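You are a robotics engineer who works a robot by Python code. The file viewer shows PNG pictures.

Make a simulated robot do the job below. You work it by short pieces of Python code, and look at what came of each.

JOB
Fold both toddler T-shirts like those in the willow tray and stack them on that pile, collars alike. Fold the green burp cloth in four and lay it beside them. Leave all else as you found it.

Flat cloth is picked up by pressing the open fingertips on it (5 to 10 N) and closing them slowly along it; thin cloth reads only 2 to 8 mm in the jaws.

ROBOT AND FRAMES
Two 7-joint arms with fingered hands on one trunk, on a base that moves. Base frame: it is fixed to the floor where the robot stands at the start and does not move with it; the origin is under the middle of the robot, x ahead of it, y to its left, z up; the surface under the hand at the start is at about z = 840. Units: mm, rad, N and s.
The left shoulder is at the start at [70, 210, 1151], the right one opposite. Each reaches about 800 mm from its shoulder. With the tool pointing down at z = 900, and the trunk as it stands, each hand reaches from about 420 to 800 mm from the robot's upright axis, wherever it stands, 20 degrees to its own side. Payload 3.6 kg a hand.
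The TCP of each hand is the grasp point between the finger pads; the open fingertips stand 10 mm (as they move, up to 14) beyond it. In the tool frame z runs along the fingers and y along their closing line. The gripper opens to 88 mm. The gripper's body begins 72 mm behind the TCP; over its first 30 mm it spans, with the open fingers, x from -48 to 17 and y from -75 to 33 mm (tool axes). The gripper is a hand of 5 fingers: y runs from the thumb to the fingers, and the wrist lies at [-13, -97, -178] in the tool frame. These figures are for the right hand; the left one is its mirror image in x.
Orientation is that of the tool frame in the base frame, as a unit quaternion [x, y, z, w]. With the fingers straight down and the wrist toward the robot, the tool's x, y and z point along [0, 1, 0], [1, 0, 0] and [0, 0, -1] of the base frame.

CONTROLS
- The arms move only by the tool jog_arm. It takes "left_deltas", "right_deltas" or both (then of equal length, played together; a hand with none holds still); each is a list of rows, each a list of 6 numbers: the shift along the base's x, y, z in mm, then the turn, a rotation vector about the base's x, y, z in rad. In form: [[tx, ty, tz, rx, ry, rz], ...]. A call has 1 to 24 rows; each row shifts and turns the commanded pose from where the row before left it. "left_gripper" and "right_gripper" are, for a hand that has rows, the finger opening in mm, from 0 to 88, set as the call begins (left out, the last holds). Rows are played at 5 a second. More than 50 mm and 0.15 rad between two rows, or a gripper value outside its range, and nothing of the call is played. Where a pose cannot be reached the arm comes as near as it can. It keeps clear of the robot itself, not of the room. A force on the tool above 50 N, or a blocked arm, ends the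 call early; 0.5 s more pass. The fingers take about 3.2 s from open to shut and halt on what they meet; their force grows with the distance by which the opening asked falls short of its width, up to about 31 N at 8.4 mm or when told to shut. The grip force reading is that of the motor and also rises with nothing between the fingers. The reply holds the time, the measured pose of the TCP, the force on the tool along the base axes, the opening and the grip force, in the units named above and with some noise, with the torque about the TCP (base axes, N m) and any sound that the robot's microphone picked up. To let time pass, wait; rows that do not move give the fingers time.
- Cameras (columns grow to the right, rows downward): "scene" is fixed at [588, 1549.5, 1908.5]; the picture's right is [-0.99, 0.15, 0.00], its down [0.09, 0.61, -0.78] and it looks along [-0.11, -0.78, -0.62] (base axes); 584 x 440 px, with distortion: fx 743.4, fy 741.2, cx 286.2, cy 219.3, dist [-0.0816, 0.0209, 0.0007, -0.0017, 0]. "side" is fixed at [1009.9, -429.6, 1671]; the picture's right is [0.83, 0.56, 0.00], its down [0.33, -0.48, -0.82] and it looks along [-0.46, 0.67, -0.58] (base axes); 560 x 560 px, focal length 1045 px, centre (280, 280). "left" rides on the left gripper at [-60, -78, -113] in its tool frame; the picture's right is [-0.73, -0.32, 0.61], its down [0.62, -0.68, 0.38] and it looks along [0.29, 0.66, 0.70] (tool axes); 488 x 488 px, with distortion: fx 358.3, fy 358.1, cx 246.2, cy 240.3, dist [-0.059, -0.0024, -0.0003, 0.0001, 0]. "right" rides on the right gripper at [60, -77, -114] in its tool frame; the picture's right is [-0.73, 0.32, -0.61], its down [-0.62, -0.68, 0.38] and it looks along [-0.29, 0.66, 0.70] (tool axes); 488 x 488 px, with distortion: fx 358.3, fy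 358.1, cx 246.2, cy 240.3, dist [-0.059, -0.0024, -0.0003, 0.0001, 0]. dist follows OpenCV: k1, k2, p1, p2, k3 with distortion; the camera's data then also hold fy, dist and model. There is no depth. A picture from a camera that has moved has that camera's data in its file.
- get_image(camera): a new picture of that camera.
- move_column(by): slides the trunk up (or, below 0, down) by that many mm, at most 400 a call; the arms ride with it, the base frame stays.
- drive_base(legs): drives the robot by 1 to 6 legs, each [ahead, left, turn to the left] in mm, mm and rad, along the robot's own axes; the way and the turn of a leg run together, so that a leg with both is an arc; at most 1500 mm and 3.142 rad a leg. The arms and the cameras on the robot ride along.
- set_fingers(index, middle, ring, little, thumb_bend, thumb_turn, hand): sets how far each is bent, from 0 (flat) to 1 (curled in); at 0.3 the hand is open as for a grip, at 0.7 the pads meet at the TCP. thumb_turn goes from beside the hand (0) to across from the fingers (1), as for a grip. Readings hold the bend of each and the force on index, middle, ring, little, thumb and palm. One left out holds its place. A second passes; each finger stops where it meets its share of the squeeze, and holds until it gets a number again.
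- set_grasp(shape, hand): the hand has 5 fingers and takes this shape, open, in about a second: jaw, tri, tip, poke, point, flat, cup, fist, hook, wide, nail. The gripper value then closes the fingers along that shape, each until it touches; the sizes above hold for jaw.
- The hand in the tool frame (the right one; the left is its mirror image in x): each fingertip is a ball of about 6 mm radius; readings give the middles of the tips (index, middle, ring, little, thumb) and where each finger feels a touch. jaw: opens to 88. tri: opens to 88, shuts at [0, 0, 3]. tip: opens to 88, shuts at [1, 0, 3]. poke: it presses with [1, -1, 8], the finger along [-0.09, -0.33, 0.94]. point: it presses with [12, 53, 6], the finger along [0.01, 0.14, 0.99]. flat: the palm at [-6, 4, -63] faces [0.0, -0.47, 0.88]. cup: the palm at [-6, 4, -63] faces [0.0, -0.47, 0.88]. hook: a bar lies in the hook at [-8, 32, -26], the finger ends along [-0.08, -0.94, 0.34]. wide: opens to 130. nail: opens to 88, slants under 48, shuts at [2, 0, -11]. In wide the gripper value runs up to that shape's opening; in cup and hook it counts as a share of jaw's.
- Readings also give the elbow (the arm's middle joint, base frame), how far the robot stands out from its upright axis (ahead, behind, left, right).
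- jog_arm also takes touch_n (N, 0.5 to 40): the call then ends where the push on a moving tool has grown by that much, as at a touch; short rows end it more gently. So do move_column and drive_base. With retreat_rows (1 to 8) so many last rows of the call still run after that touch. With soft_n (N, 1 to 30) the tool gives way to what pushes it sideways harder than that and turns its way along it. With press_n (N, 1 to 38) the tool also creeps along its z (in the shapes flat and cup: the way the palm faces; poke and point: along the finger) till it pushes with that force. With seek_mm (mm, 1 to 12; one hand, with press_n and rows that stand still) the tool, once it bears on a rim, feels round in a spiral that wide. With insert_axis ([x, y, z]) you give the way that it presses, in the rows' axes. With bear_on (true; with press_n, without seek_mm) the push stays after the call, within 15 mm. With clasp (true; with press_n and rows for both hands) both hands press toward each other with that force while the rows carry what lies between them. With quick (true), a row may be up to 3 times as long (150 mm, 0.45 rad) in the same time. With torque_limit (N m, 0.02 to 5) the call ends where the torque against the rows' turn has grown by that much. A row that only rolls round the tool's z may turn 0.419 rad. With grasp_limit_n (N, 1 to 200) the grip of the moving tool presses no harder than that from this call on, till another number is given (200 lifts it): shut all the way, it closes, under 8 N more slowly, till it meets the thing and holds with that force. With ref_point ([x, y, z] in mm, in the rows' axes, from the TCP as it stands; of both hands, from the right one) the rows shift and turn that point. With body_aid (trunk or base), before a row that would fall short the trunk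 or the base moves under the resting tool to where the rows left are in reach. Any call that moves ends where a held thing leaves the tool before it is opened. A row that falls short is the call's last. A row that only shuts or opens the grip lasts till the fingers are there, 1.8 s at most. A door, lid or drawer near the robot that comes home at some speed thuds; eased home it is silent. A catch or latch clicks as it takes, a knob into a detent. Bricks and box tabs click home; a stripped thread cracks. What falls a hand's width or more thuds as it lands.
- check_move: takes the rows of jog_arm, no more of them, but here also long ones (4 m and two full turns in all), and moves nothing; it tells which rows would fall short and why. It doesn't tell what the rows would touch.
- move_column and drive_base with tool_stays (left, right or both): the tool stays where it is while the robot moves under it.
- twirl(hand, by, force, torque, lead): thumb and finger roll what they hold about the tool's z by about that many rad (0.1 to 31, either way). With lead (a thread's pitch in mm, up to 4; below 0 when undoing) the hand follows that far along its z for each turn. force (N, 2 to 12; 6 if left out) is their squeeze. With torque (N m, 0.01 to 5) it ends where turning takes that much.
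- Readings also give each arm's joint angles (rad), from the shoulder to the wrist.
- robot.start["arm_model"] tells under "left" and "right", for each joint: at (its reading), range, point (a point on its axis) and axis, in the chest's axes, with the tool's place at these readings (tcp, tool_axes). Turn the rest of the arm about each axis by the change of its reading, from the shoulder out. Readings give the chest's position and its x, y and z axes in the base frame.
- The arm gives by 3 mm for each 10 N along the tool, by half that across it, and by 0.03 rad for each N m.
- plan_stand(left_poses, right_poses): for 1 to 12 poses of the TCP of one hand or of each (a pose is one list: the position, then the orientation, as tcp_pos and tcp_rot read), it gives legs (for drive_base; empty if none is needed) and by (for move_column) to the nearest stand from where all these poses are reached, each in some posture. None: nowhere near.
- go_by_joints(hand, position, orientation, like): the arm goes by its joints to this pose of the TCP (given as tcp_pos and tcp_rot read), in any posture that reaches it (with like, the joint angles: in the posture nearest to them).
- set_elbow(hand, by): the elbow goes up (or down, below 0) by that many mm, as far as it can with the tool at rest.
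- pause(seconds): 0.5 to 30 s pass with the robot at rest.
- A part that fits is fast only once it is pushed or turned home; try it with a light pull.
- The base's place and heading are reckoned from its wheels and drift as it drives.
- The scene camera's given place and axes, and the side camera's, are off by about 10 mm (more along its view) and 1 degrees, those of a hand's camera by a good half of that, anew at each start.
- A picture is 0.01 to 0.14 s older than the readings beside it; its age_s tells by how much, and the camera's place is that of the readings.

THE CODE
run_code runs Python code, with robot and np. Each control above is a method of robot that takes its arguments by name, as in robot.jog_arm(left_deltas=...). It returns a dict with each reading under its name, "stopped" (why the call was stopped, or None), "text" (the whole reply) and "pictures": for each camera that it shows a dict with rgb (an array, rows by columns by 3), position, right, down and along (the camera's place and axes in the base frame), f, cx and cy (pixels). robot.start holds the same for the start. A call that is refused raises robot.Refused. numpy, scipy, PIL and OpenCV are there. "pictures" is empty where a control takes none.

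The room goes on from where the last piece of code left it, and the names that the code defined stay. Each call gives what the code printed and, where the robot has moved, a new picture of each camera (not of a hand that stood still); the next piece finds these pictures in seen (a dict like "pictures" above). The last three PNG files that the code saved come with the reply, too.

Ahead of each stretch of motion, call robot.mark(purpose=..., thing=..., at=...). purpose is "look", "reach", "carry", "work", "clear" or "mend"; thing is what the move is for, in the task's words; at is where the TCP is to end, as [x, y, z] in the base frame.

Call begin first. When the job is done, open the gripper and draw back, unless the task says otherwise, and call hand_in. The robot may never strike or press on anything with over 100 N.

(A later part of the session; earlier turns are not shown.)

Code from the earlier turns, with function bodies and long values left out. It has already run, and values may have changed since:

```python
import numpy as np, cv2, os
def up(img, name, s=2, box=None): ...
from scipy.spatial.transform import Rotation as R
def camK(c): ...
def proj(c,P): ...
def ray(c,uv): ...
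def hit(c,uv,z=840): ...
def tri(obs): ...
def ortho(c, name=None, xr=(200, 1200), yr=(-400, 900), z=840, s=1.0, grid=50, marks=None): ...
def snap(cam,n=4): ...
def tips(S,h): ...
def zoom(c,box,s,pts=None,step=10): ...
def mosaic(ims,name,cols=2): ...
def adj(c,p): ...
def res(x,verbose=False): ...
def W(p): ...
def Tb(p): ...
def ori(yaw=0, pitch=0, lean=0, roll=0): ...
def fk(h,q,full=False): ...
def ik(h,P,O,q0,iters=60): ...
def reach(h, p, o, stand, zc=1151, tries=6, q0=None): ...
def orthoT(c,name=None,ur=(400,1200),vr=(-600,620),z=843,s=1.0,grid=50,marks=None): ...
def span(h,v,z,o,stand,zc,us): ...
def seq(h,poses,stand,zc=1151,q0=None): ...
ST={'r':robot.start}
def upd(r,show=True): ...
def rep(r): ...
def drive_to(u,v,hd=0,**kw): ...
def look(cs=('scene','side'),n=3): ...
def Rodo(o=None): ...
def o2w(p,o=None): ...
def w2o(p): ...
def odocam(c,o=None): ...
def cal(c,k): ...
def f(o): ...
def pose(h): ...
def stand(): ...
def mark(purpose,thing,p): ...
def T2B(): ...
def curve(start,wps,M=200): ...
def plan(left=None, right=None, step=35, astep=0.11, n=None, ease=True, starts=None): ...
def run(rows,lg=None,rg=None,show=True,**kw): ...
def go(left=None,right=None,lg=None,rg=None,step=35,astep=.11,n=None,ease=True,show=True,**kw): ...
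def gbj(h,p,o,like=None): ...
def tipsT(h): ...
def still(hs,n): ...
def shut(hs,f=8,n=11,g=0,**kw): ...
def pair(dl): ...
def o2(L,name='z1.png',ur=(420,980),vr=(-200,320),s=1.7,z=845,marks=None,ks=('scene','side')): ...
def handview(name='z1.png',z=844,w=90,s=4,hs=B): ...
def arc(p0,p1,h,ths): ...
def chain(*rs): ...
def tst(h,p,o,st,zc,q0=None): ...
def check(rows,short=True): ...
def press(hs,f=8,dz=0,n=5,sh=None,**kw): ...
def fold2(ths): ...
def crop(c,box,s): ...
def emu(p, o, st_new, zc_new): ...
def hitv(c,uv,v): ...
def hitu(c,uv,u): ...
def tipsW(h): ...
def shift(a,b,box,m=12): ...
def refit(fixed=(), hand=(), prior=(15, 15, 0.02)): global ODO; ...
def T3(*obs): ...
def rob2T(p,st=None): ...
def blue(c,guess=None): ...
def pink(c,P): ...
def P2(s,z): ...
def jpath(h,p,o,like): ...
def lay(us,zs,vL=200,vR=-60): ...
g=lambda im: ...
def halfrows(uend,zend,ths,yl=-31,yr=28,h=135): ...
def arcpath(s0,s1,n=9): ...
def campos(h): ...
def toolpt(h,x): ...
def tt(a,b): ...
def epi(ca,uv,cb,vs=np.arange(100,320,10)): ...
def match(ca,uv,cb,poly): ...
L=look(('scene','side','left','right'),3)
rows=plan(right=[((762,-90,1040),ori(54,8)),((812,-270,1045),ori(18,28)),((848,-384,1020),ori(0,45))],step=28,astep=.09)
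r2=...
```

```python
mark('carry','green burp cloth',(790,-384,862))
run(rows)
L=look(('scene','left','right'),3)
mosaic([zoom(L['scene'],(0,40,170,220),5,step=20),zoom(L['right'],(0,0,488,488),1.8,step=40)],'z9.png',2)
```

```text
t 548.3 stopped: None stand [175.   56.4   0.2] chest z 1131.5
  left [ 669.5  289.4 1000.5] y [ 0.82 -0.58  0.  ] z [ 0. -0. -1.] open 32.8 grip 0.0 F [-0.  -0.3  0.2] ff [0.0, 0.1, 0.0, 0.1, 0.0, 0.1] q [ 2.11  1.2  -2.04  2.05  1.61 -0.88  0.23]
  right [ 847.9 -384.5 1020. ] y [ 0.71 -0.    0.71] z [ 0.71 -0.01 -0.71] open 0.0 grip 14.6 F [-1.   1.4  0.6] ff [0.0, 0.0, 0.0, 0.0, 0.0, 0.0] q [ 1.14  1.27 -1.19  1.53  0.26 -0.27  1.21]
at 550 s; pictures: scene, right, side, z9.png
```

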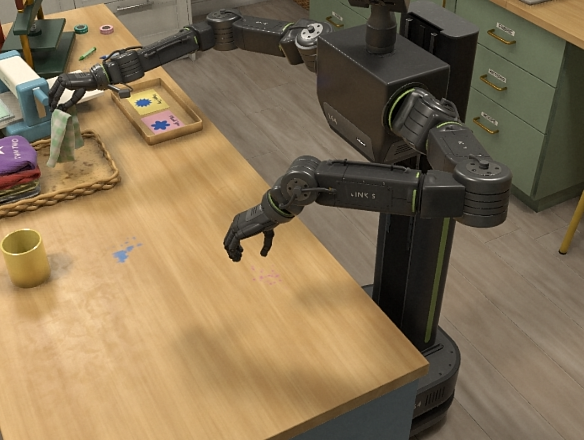

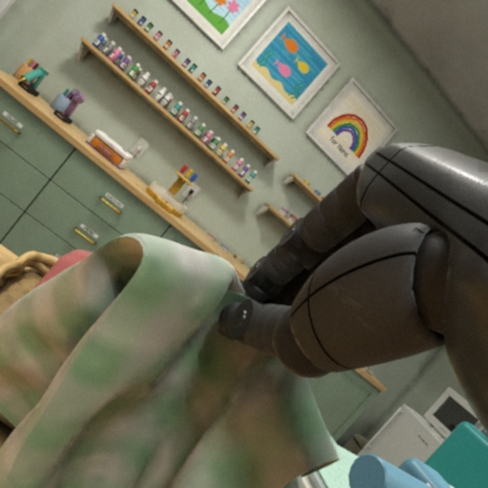

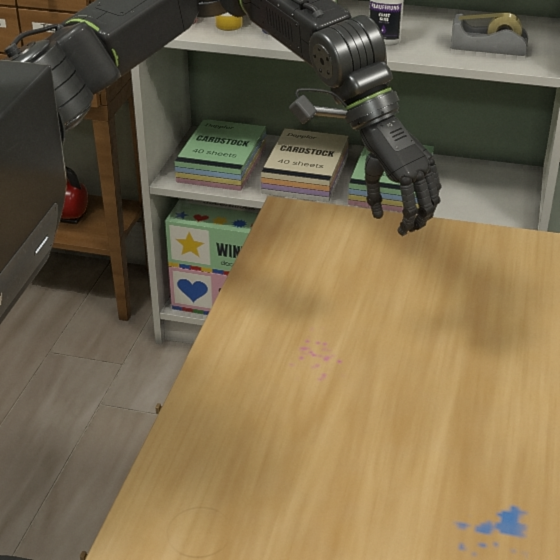

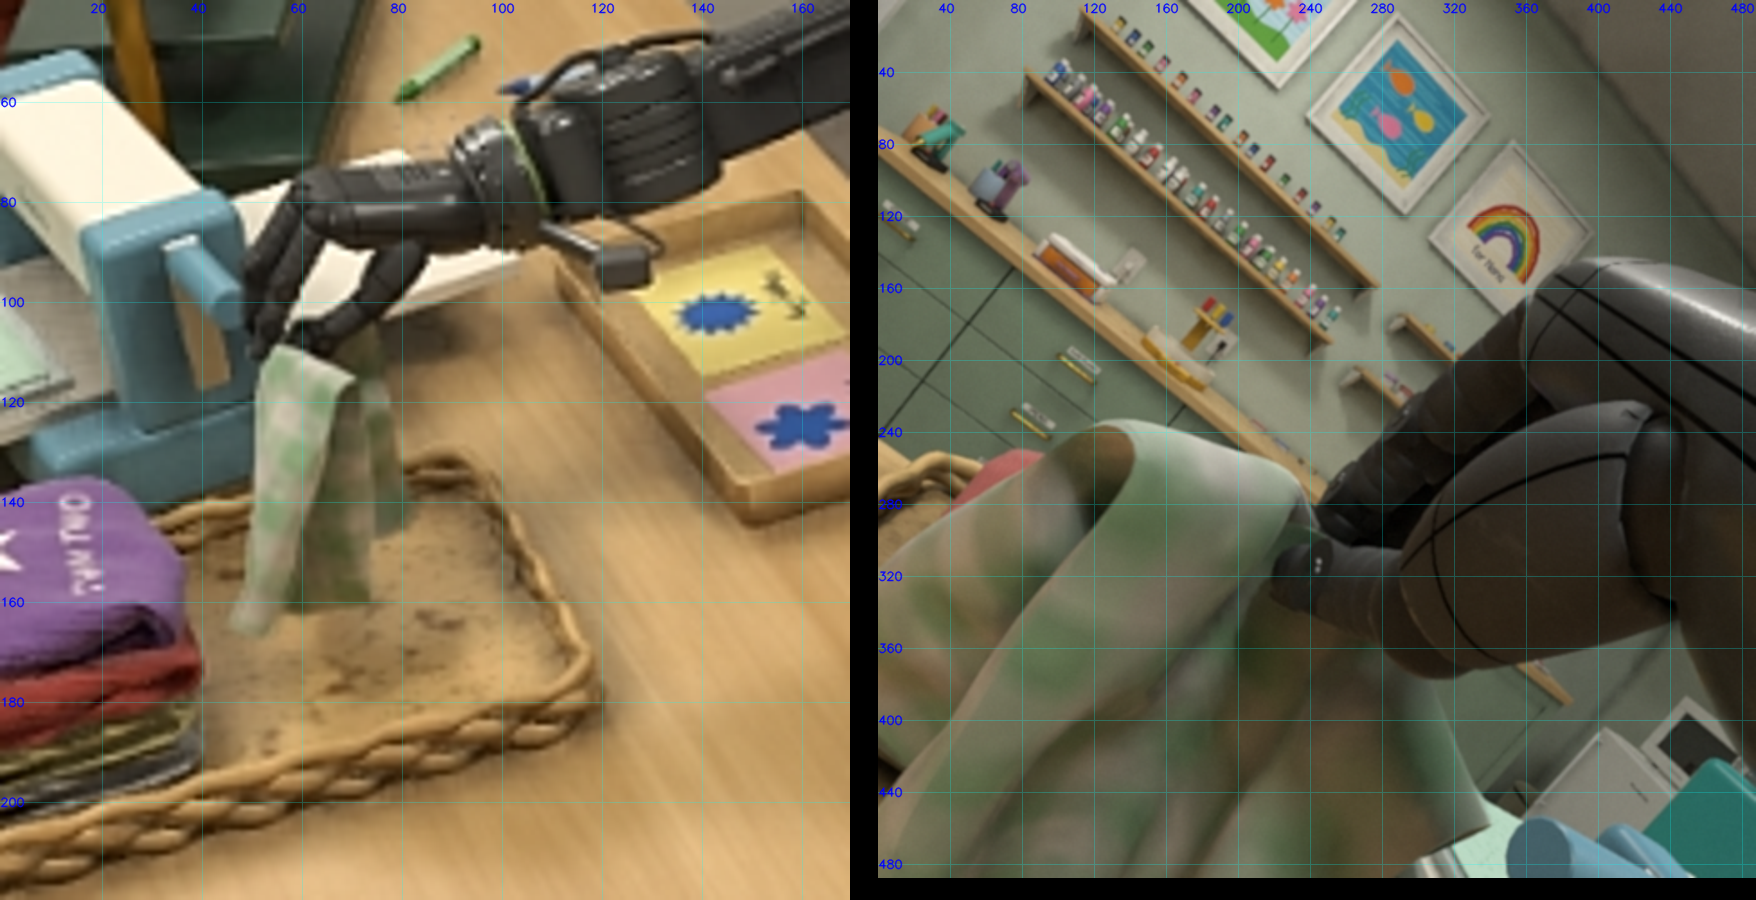

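```python
for nm,uv,vs in [('finger bottom',(49,166),(-330,-350,-380)),('thumb crease bottom',(73.5,160),(-325,-345)),('thumb mid',(58,161),(-350,-385)),('thumb far',(83,142),(-430,-455)),('ridge near',(70.5,115),(-325,-340)),('tcp',(54,108),(-384,))]:
    print(nm,[np.round(hitv(L['scene'],[uv],v)).tolist() for v in vs])
print(proj(L['scene'],W(np.array([[848,-384.5,1020.]]))))
mosaic([zoom(L['scene'],(20,80,120,190),9,step=10)],'z8.png',1)
```

```text
finger bottom [[[901.0, -330.0, 905.0]], [[898.0, -350.0, 892.0]], [[894.0, -380.0, 873.0]]]
thumb crease bottom [[[841.0, -325.0, 905.0]], [[838.0, -345.0, 892.0]]]
thumb mid [[[874.0, -350.0, 899.0]], [[869.0, -385.0, 876.0]]]
thumb far [[[789.0, -430.0, 882.0]], [[784.0, -455.0, 866.0]]]
ridge near [[[826.0, -325.0, 1027.0]], [[823.0, -340.0, 1018.0]]]
tcp [[[850.0, -384.0, 1023.0]]]
[[ 55.05274506 109.0231132 ]]
at 550 s; pictures: z8.png
```

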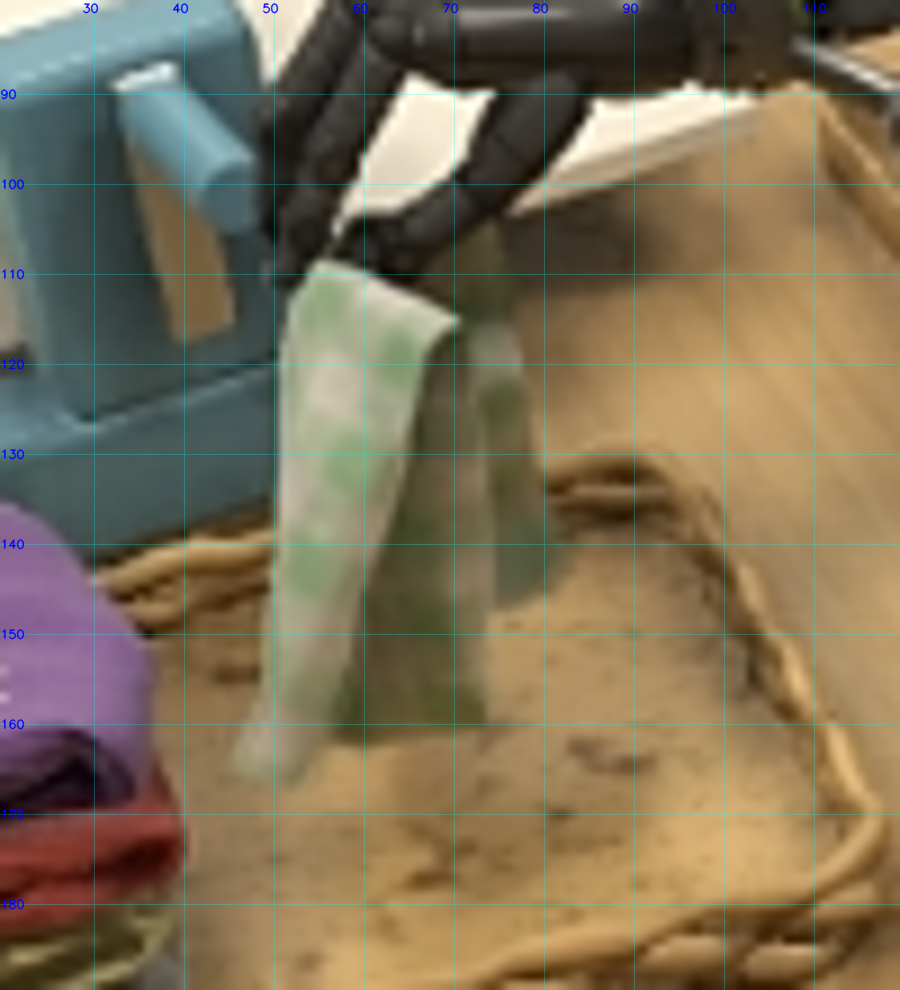

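```python
rows=plan(right=[((872,-384,1003),ori(0,27)),((912,-384,992),ori(0,12))],step=14,astep=.07)
if check(rows): run(rows)
L=look(('scene','right'),3)
mosaic([zoom(L['scene'],(0,80,130,200),7.3,step=10),zoom(L['right'],(0,0,488,488),1.8,step=40)],'z9.png',2)
```

```text
rows 11 every row is in reach
t 553.6 stopped: None stand [175.   56.4   0.2] chest z 1132.4
  left [ 669.5  289.6 1000.4] y [ 0.82 -0.58  0.  ] z [ 0. -0. -1.] open 32.8 grip 0.0 F [-0.3 -0.1  0.2] ff [0.0, 0.1, 0.0, 0.0, 0.0, 0.0] q [ 2.12  1.2  -2.05  2.05  1.61 -0.87  0.23]
  right [ 912.2 -382.9  992.4] y [0.98 0.   0.21] z [ 0.21  0.   -0.98] open 0.0 grip 14.2 F [-0.2  0.7  1.4] ff [0.0, 0.0, 0.1, 0.0, 0.1, 0.0] q [ 1.66  0.78 -1.73  0.71  1.77 -0.7  -0.1 ]
at 554 s; pictures: scene, right, side, z9.png
```

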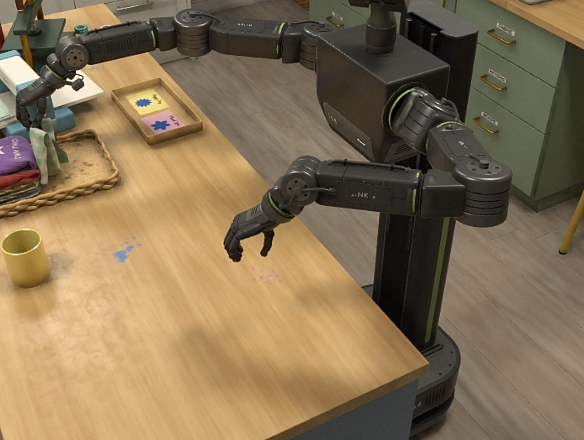

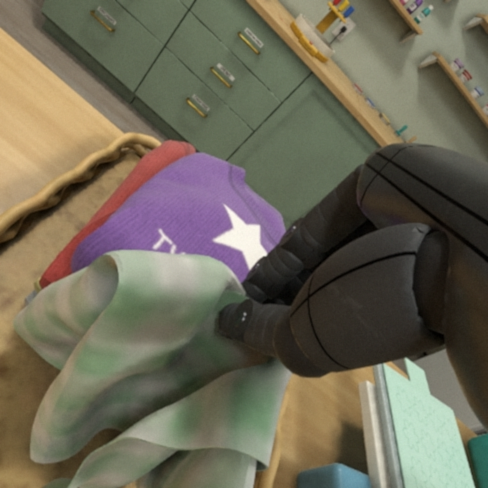

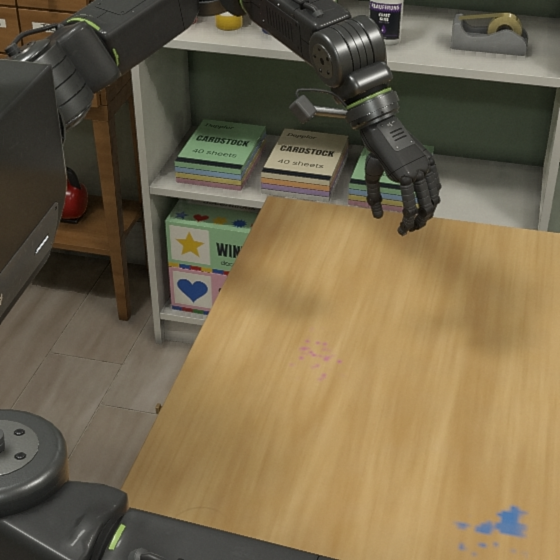

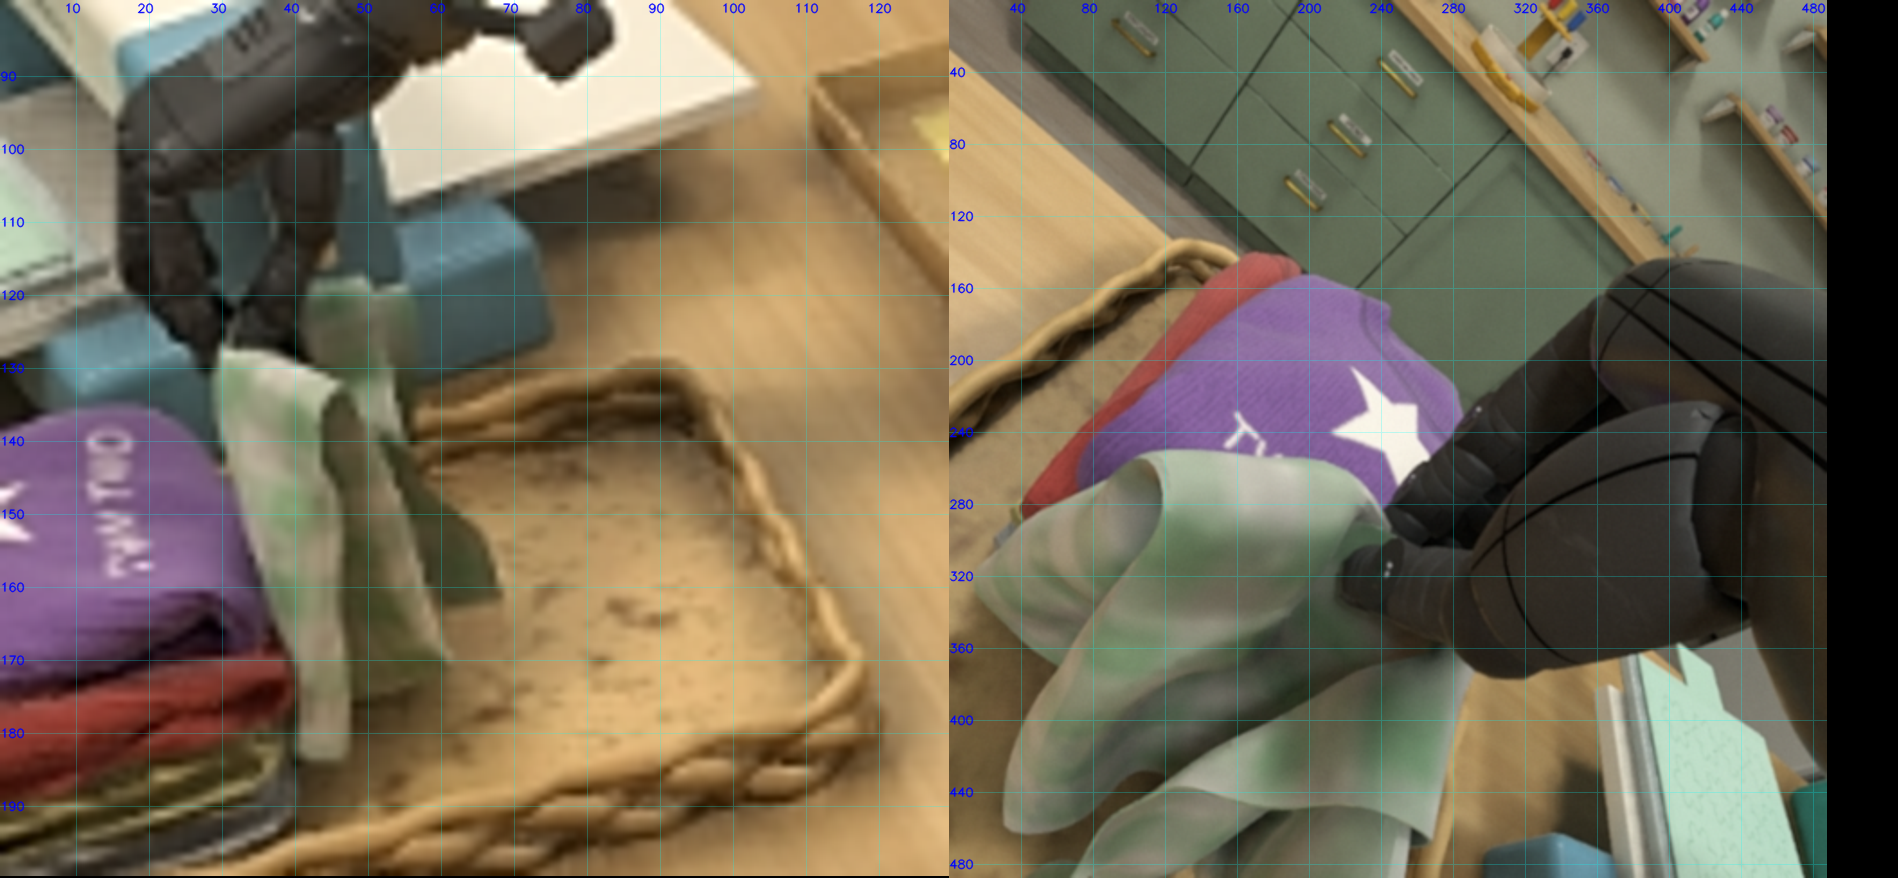

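```python
print('finger crease bottom',T3((L['scene'],(44,183)),(L['right'],(15,320))))
print('thumb crease bottom',T3((L['scene'],(61,170)),(L['right'],(35,458))))
print('ridge near',T3((L['scene'],(46,132)),(L['right'],(118,255))))
print('ridge far',T3((L['scene'],(50,118)),(L['right'],(268,465))))
print('knuckle',[np.round(hitv(L['scene'],[uv],-390)).tolist() for uv in ((16,96),(16.5,114),(22,123))])
print('card tray far corners',[np.round(Tb(hit(L['scene'],[(151,138),(111,91),(202,123)],z))).tolist() for z in (860,875)])
mark('carry','green burp cloth',(893,-384,864))
rows=plan(right=[((865,-383,1020),ori(0,12)),((770,-382,1032),ori(0,12)),((680,-380,1012),ori(0,12))],step=24,astep=.07)
if check(rows): run(rows)
L=look(('scene','right'),3)
mosaic([zoom(L['scene'],(50,50,200,200),6,step=10),zoom(L['right'],(0,0,488,488),1.8,step=40)],'z9.png',2)
```

```text
finger crease bottom ([922.0, -313.0, 871.0], [2.6, 2.6])
thumb crease bottom ([869.0, -364.0, 861.0], [0.7, 0.7])
ridge near ([890.0, -328.0, 1000.0], [0.9, 0.9])
ridge far ([863.0, -402.0, 992.0], [2.0, 2.0])
knuckle [[[928.0, -390.0, 1076.0]], [[937.0, -390.0, 1030.0]], [[930.0, -390.0, 1003.0]]]
card tray far corners [[[619.0, -393.0, 860.0], [627.0, -695.0, 860.0], [471.0, -395.0, 860.0]], [[627.0, -370.0, 875.0], [634.0, -667.0, 875.0], [481.0, -371.0, 875.0]]]
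rows 13 every row is in reach
t 556.9 stopped: None stand [175.   56.4   0.2] chest z 1132.5
  left [ 669.6  289.3 1000.4] y [ 0.82 -0.58  0.  ] z [ 0. -0. -1.] open 32.8 grip 0.0 F [-0.2 -0.3  0.4] ff [0.0, 0.1, 0.1, 0.0, 0.0, 0.0] q [ 2.11  1.2  -2.05  2.04  1.61 -0.87  0.23]
  right [ 679.7 -379.9 1011.9] y [ 0.98 -0.    0.21] z [ 0.21  0.   -0.98] open 0.0 grip 14.4 F [0.5 0.5 0.8] ff [0.0, 0.0, 0.1, 0.1, 0.0, 0.1] q [ 1.92  1.63 -1.8   1.96  1.27 -0.89  0.44]
at 558 s; pictures: scene, right, side, z9.png
```

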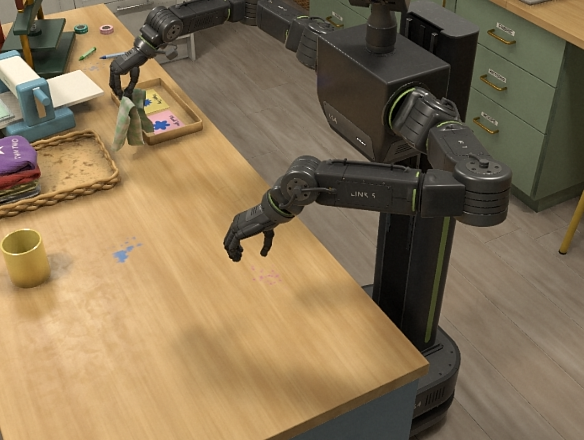

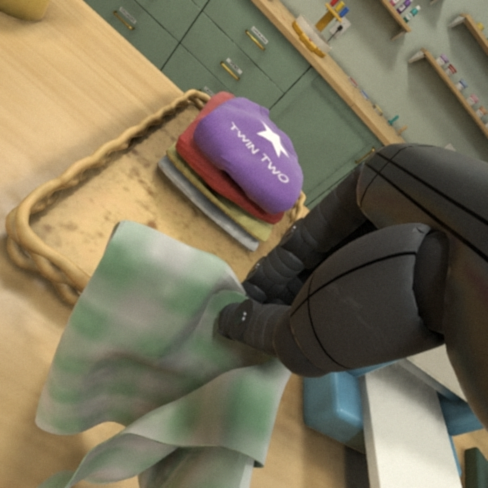

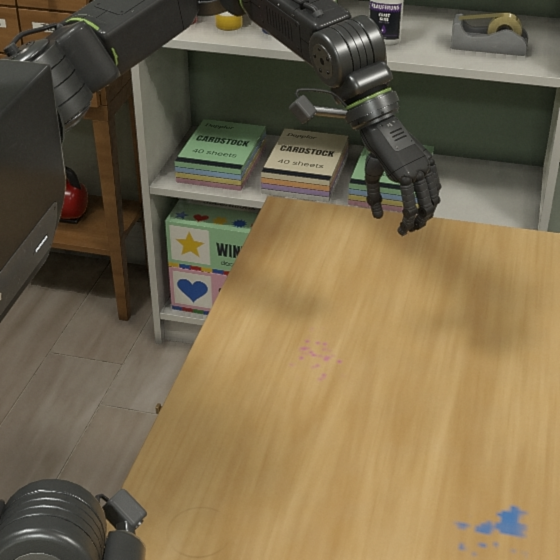

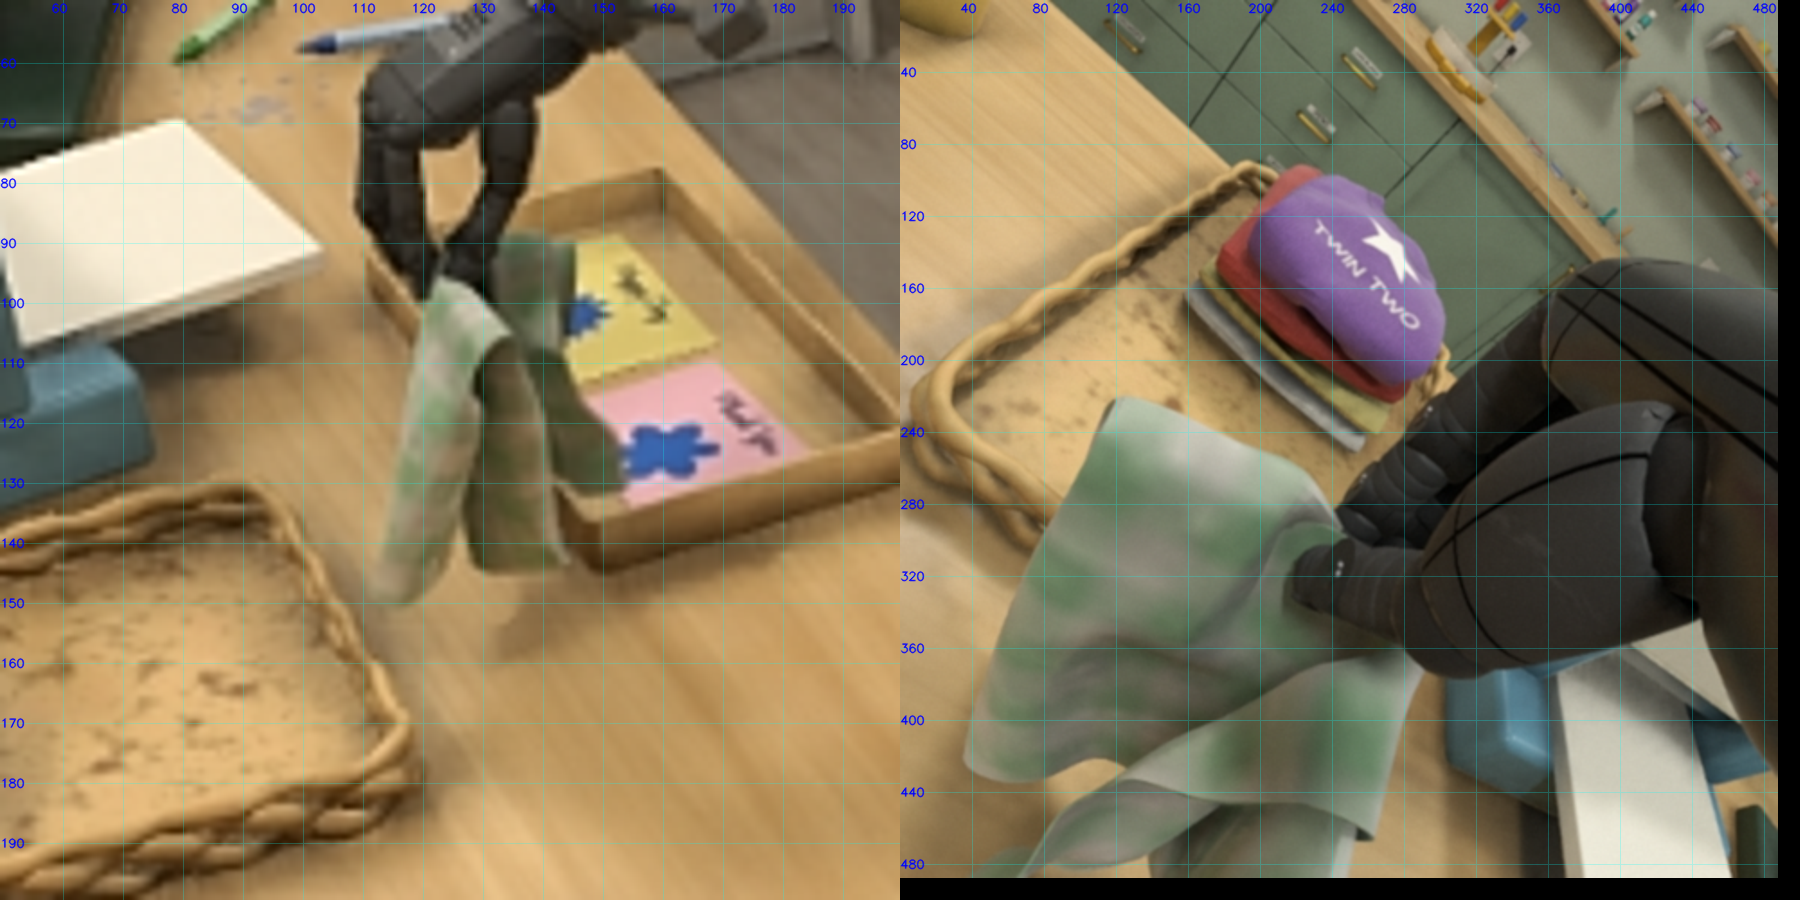

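```python
rows=plan(right=[((682,-382,992),ori(0,-18))],step=14,astep=.07)
if check(rows): run(rows)
L=look(('scene','right'),3)
mosaic([zoom(L['scene'],(50,50,200,200),6,step=10),zoom(L['right'],(0,0,488,488),1.8,step=40)],'z9.png',2)
```

```text
rows 10 every row is in reach
t 559.9 stopped: None stand [175.   56.4   0.2] chest z 1132.1
  left [ 669.7  289.4 1000.4] y [ 0.82 -0.58  0.  ] z [ 0. -0. -1.] open 32.8 grip 0.1 F [-0.5  0.2  0.2] ff [0.1, 0.0, 0.1, 0.0, 0.1, 0.0] q [ 2.11  1.2  -2.05  2.05  1.61 -0.87  0.23]
  right [ 681.8 -382.1  992.2] y [ 0.95  0.   -0.31] z [-0.31 -0.   -0.95] open 0.0 grip 13.8 F [0.9 0.9 1.5] ff [0.1, 0.1, 0.0, 0.0, 0.0, 0.0] q [ 1.99  1.3  -1.9   1.57  1.59 -1.32  0.27]
at 560 s; pictures: scene, right, side, z9.png
```

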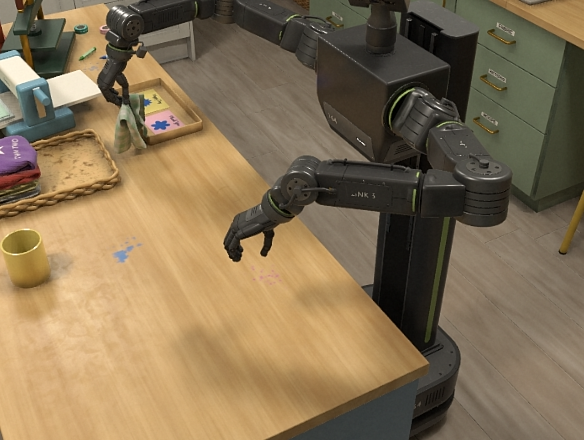

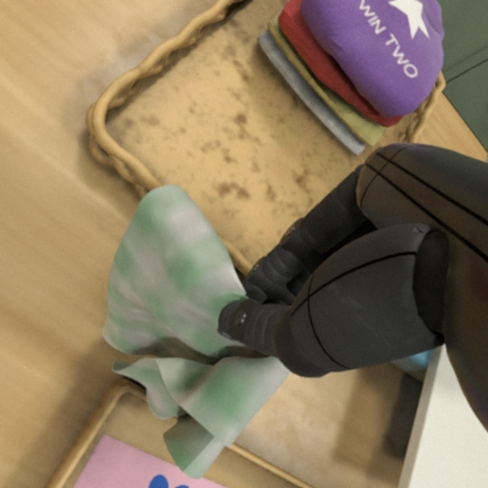

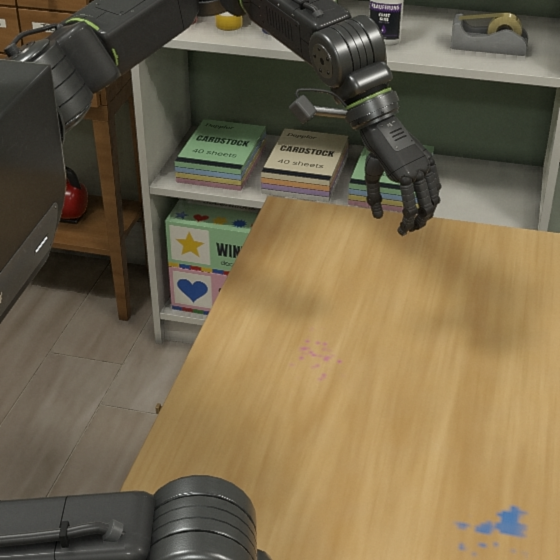

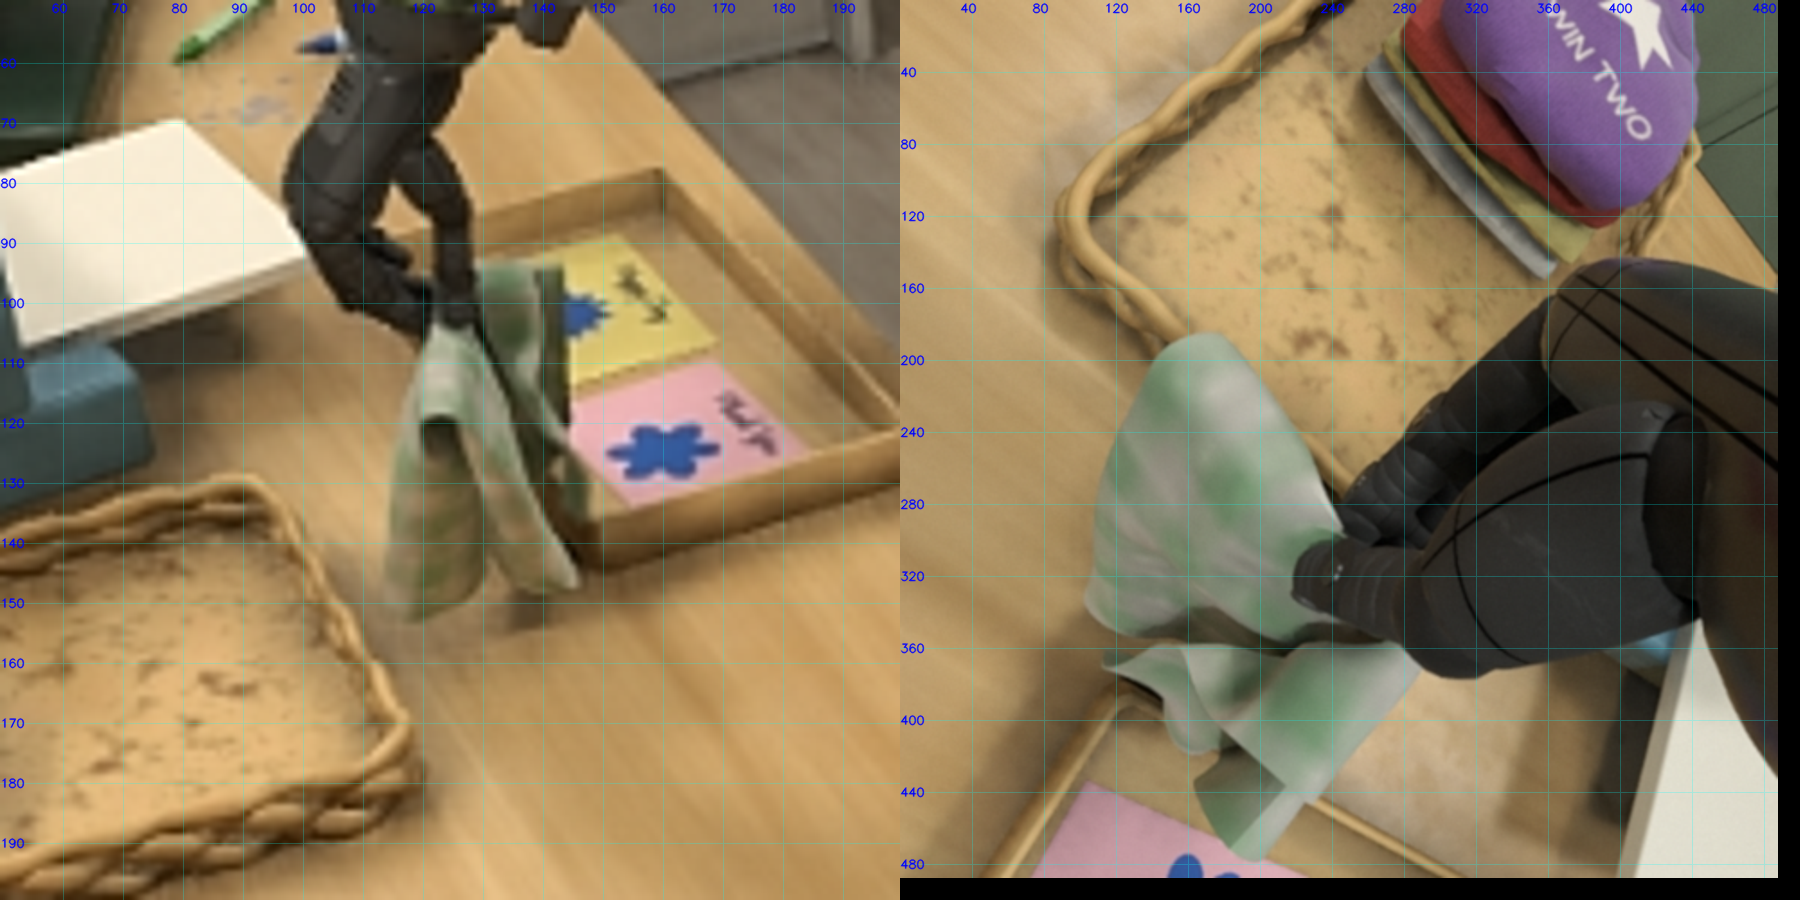

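```python
print('outer ridge end',T3((L['scene'],(138.5,94)),(L['right'],(213,436))))
print('inner ridge end',T3((L['scene'],(143,94)),(L['right'],(197,478))))
print('kink',T3((L['scene'],(129,94)),(L['right'],(290,372))))
print('ridge near',T3((L['scene'],(124,119)),(L['right'],(168,185))))
print('thumb crease bottom',T3((L['scene'],(145.5,147)),(L['right'],(104,335))))
print('outer corner',match(L['right'],(113,368),L['scene'],[(138,112),(146,124),(147,137),(143,135)]))
print('inner corner',match(L['right'],(165,418),L['scene'],[(138,112),(146,124),(147,137),(143,135)]))
print(ST['r']['right_fingertips'])
Lh=look(('right','scene'),5)
mosaic([zoom(Lh['scene'],(105,80,165,160),12,step=10),zoom(Lh['right'],(90,260,320,488),4.2,step=20)],'z8.png',2)
```

```text
outer ridge end ([638.0, -391.0, 998.0], [0.8, 0.8])
inner ridge end ([623.0, -398.0, 990.0], [0.1, 0.1])
kink ([665.0, -396.0, 1007.0], [6.5, 6.5])
ridge near ([705.0, -325.0, 980.0], [3.4, 3.4])
thumb crease bottom ([647.0, -361.0, 859.0], [0.1, 0.1])
outer corner (0.0, array([ 636., -365.,  923.]), array([146., 124.]))
inner corner (0.2, array([ 627., -410.,  907.]), array([144., 121.]))
[[1.0, 6.6, 3.7], [-9.2, 1.3, 3.7], [-23.2, -0.6, 1.4], [-34.9, -0.3, -10.8], [2.9, -5.6, 2.3]]
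at 560 s; pictures: z8.png
```

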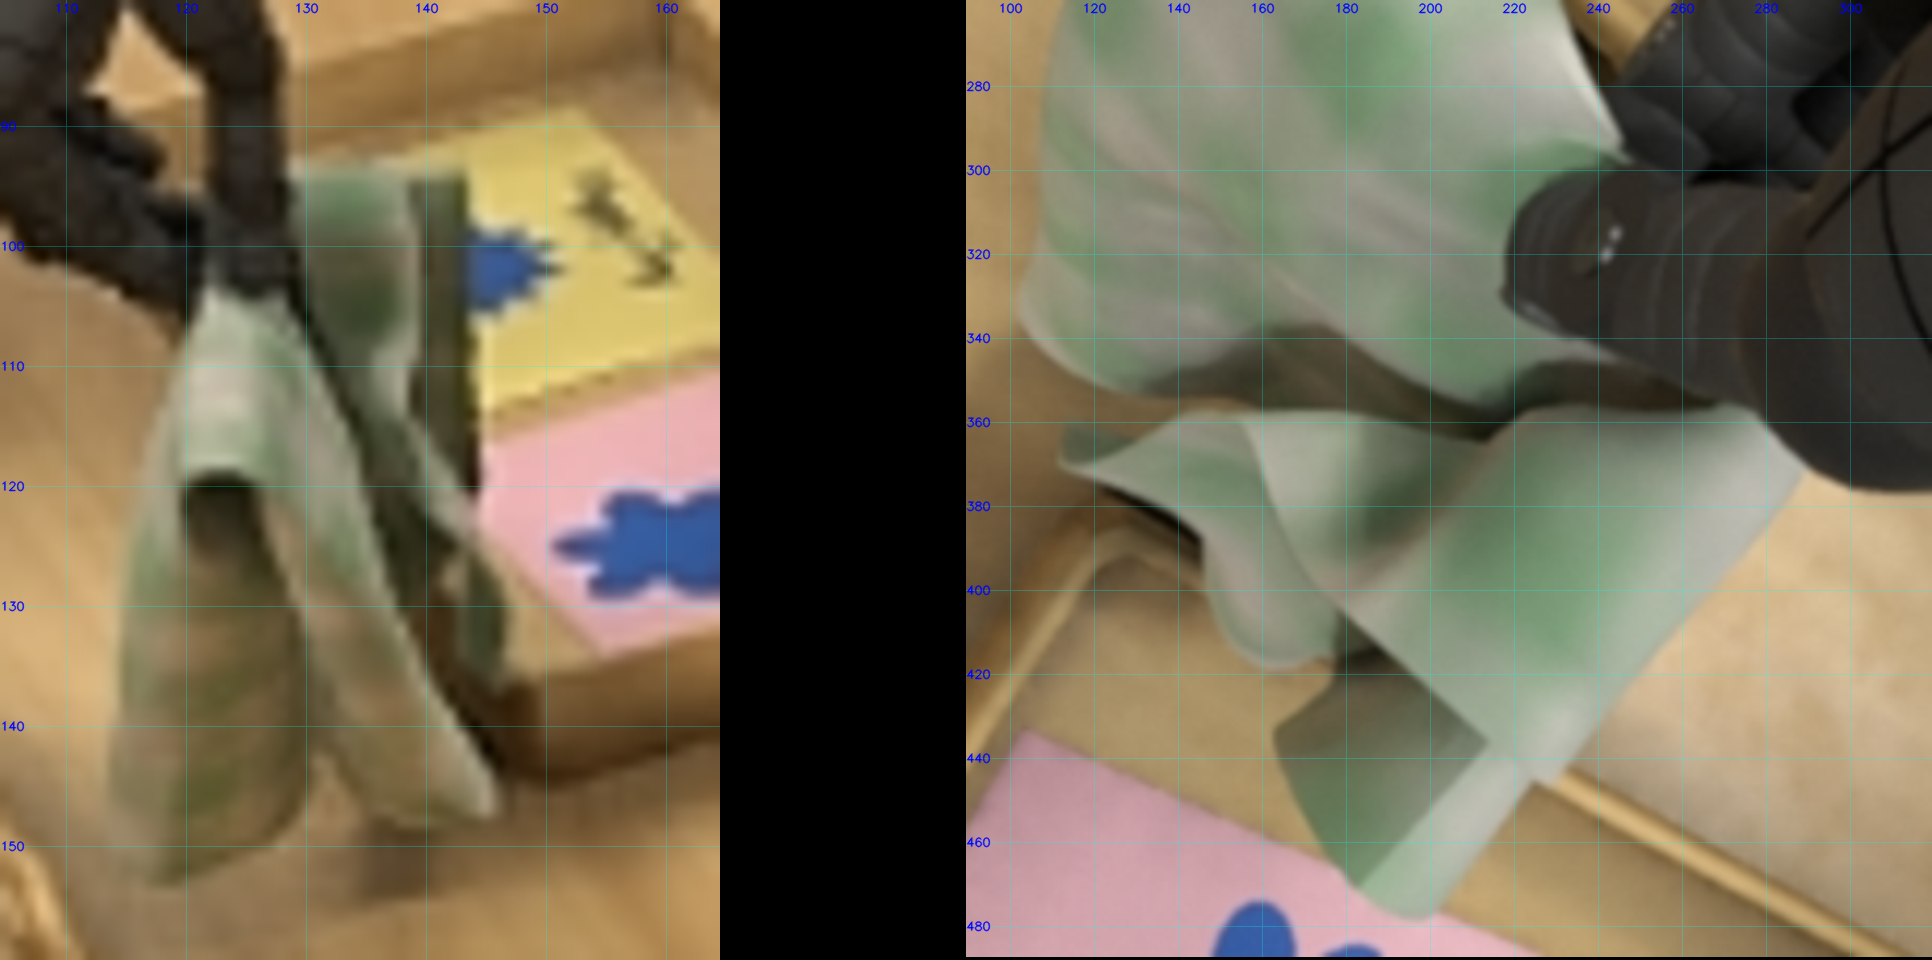

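```python
def ot(yaw,tilt): return R.from_euler('y',-tilt,degrees=True)*ori(yaw,0)
rows=plan(right=[((698,-384,992),ot(38,-8))],step=14,astep=.08)
if check(rows): run(rows)
L=look(('scene','right'),3)
mosaic([zoom(L['scene'],(50,50,200,200),6,step=10),zoom(L['right'],(0,0,488,488),1.8,step=40)],'z9.png',2)
```

```text
rows 11 every row is in reach
t 563.0 stopped: None stand [175.   56.4   0.2] chest z 1132.2
  left [ 669.6  289.2 1000.5] y [ 0.82 -0.58  0.  ] z [ 0. -0. -1.] open 32.8 grip 0.1 F [-0.4 -0.2  0.3] ff [0.0, 0.0, 0.0, 0.0, 0.0, 0.0] q [ 2.11  1.2  -2.05  2.05  1.61 -0.87  0.23]
  right [ 698.  -384.   991.5] y [ 0.78  0.61 -0.11] z [-0.14 -0.   -0.99] open 0.0 grip 14.1 F [0.7 0.6 1. ] ff [0.0, 0.1, 0.0, 0.1, 0.0, 0.1] q [ 1.84  1.29 -1.78  1.35  2.   -1.25 -0.62]
at 563 s; pictures: scene, right, side, z9.png
```

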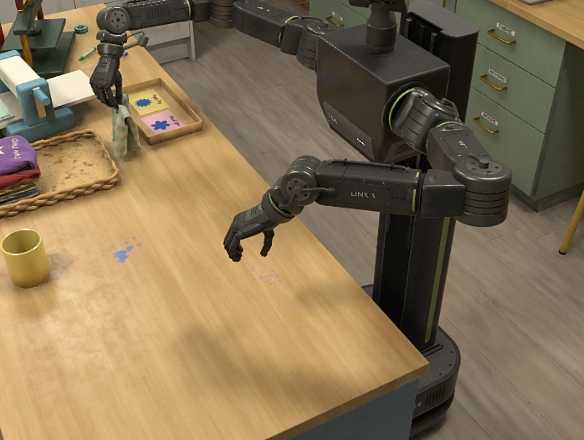

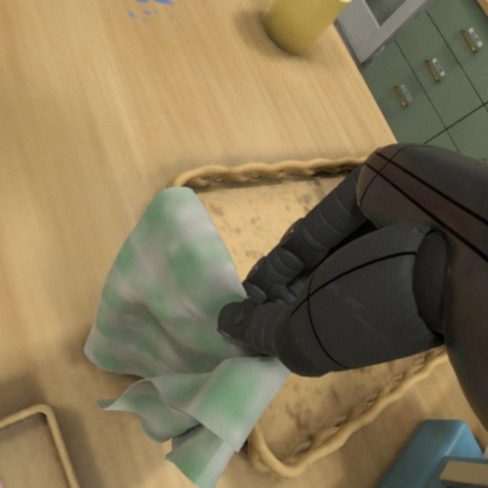

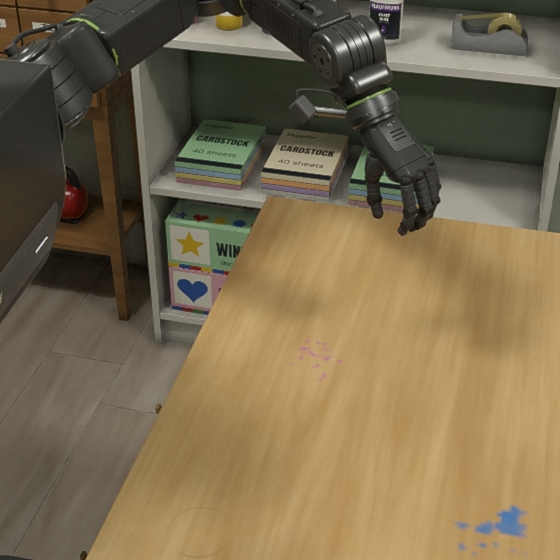

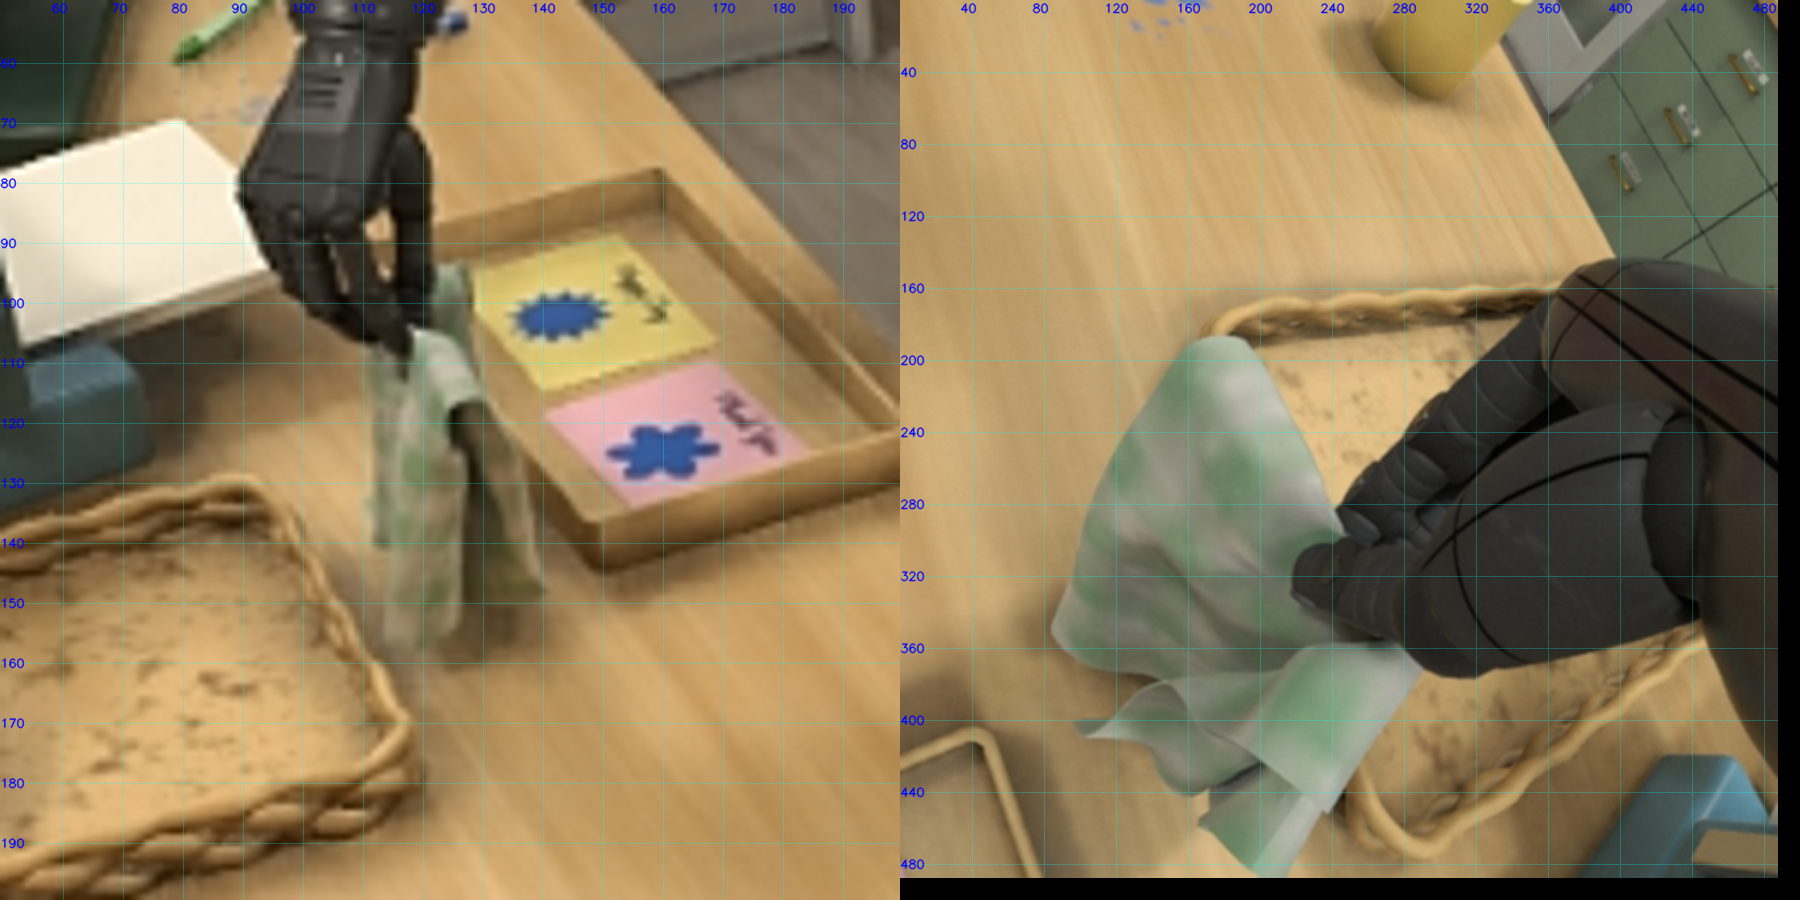

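```python
rows=plan(right=[((728,-384,968),ot(38,-5)),((765,-384,938),ot(37,0)),((805,-384,912),ot(35,4))],step=12,astep=.08)
if check(rows): run(rows)
L=look(('scene','right'),3)
mosaic([zoom(L['scene'],(20,80,150,200),7.3,step=10),zoom(L['right'],(0,0,488,488),1.8,step=40)],'z9.png',2)
```

```text
rows 14 every row is in reach
t 566.7 stopped: None stand [175.   56.4   0.2] chest z 1133.1
  left [ 669.5  289.4 1000.5] y [ 0.82 -0.58  0.  ] z [ 0. -0. -1.] open 32.8 grip 0.0 F [-0.4 -0.   0.3] ff [0.1, 0.0, 0.0, 0.0, 0.1, 0.0] q [ 2.11  1.2  -2.05  2.05  1.61 -0.87  0.23]
  right [ 805.1 -384.   912.1] y [0.82 0.57 0.06] z [ 0.07  0.01 -1.  ] open 0.0 grip 14.0 F [0.5 0.5 1.3] ff [0.1, 0.1, 0.0, 0.0, 0.0, 0.0] q [ 1.56  1.03 -1.73  0.97  2.18 -0.89 -0.91]
at 567 s; pictures: scene, right, side, z9.png
```

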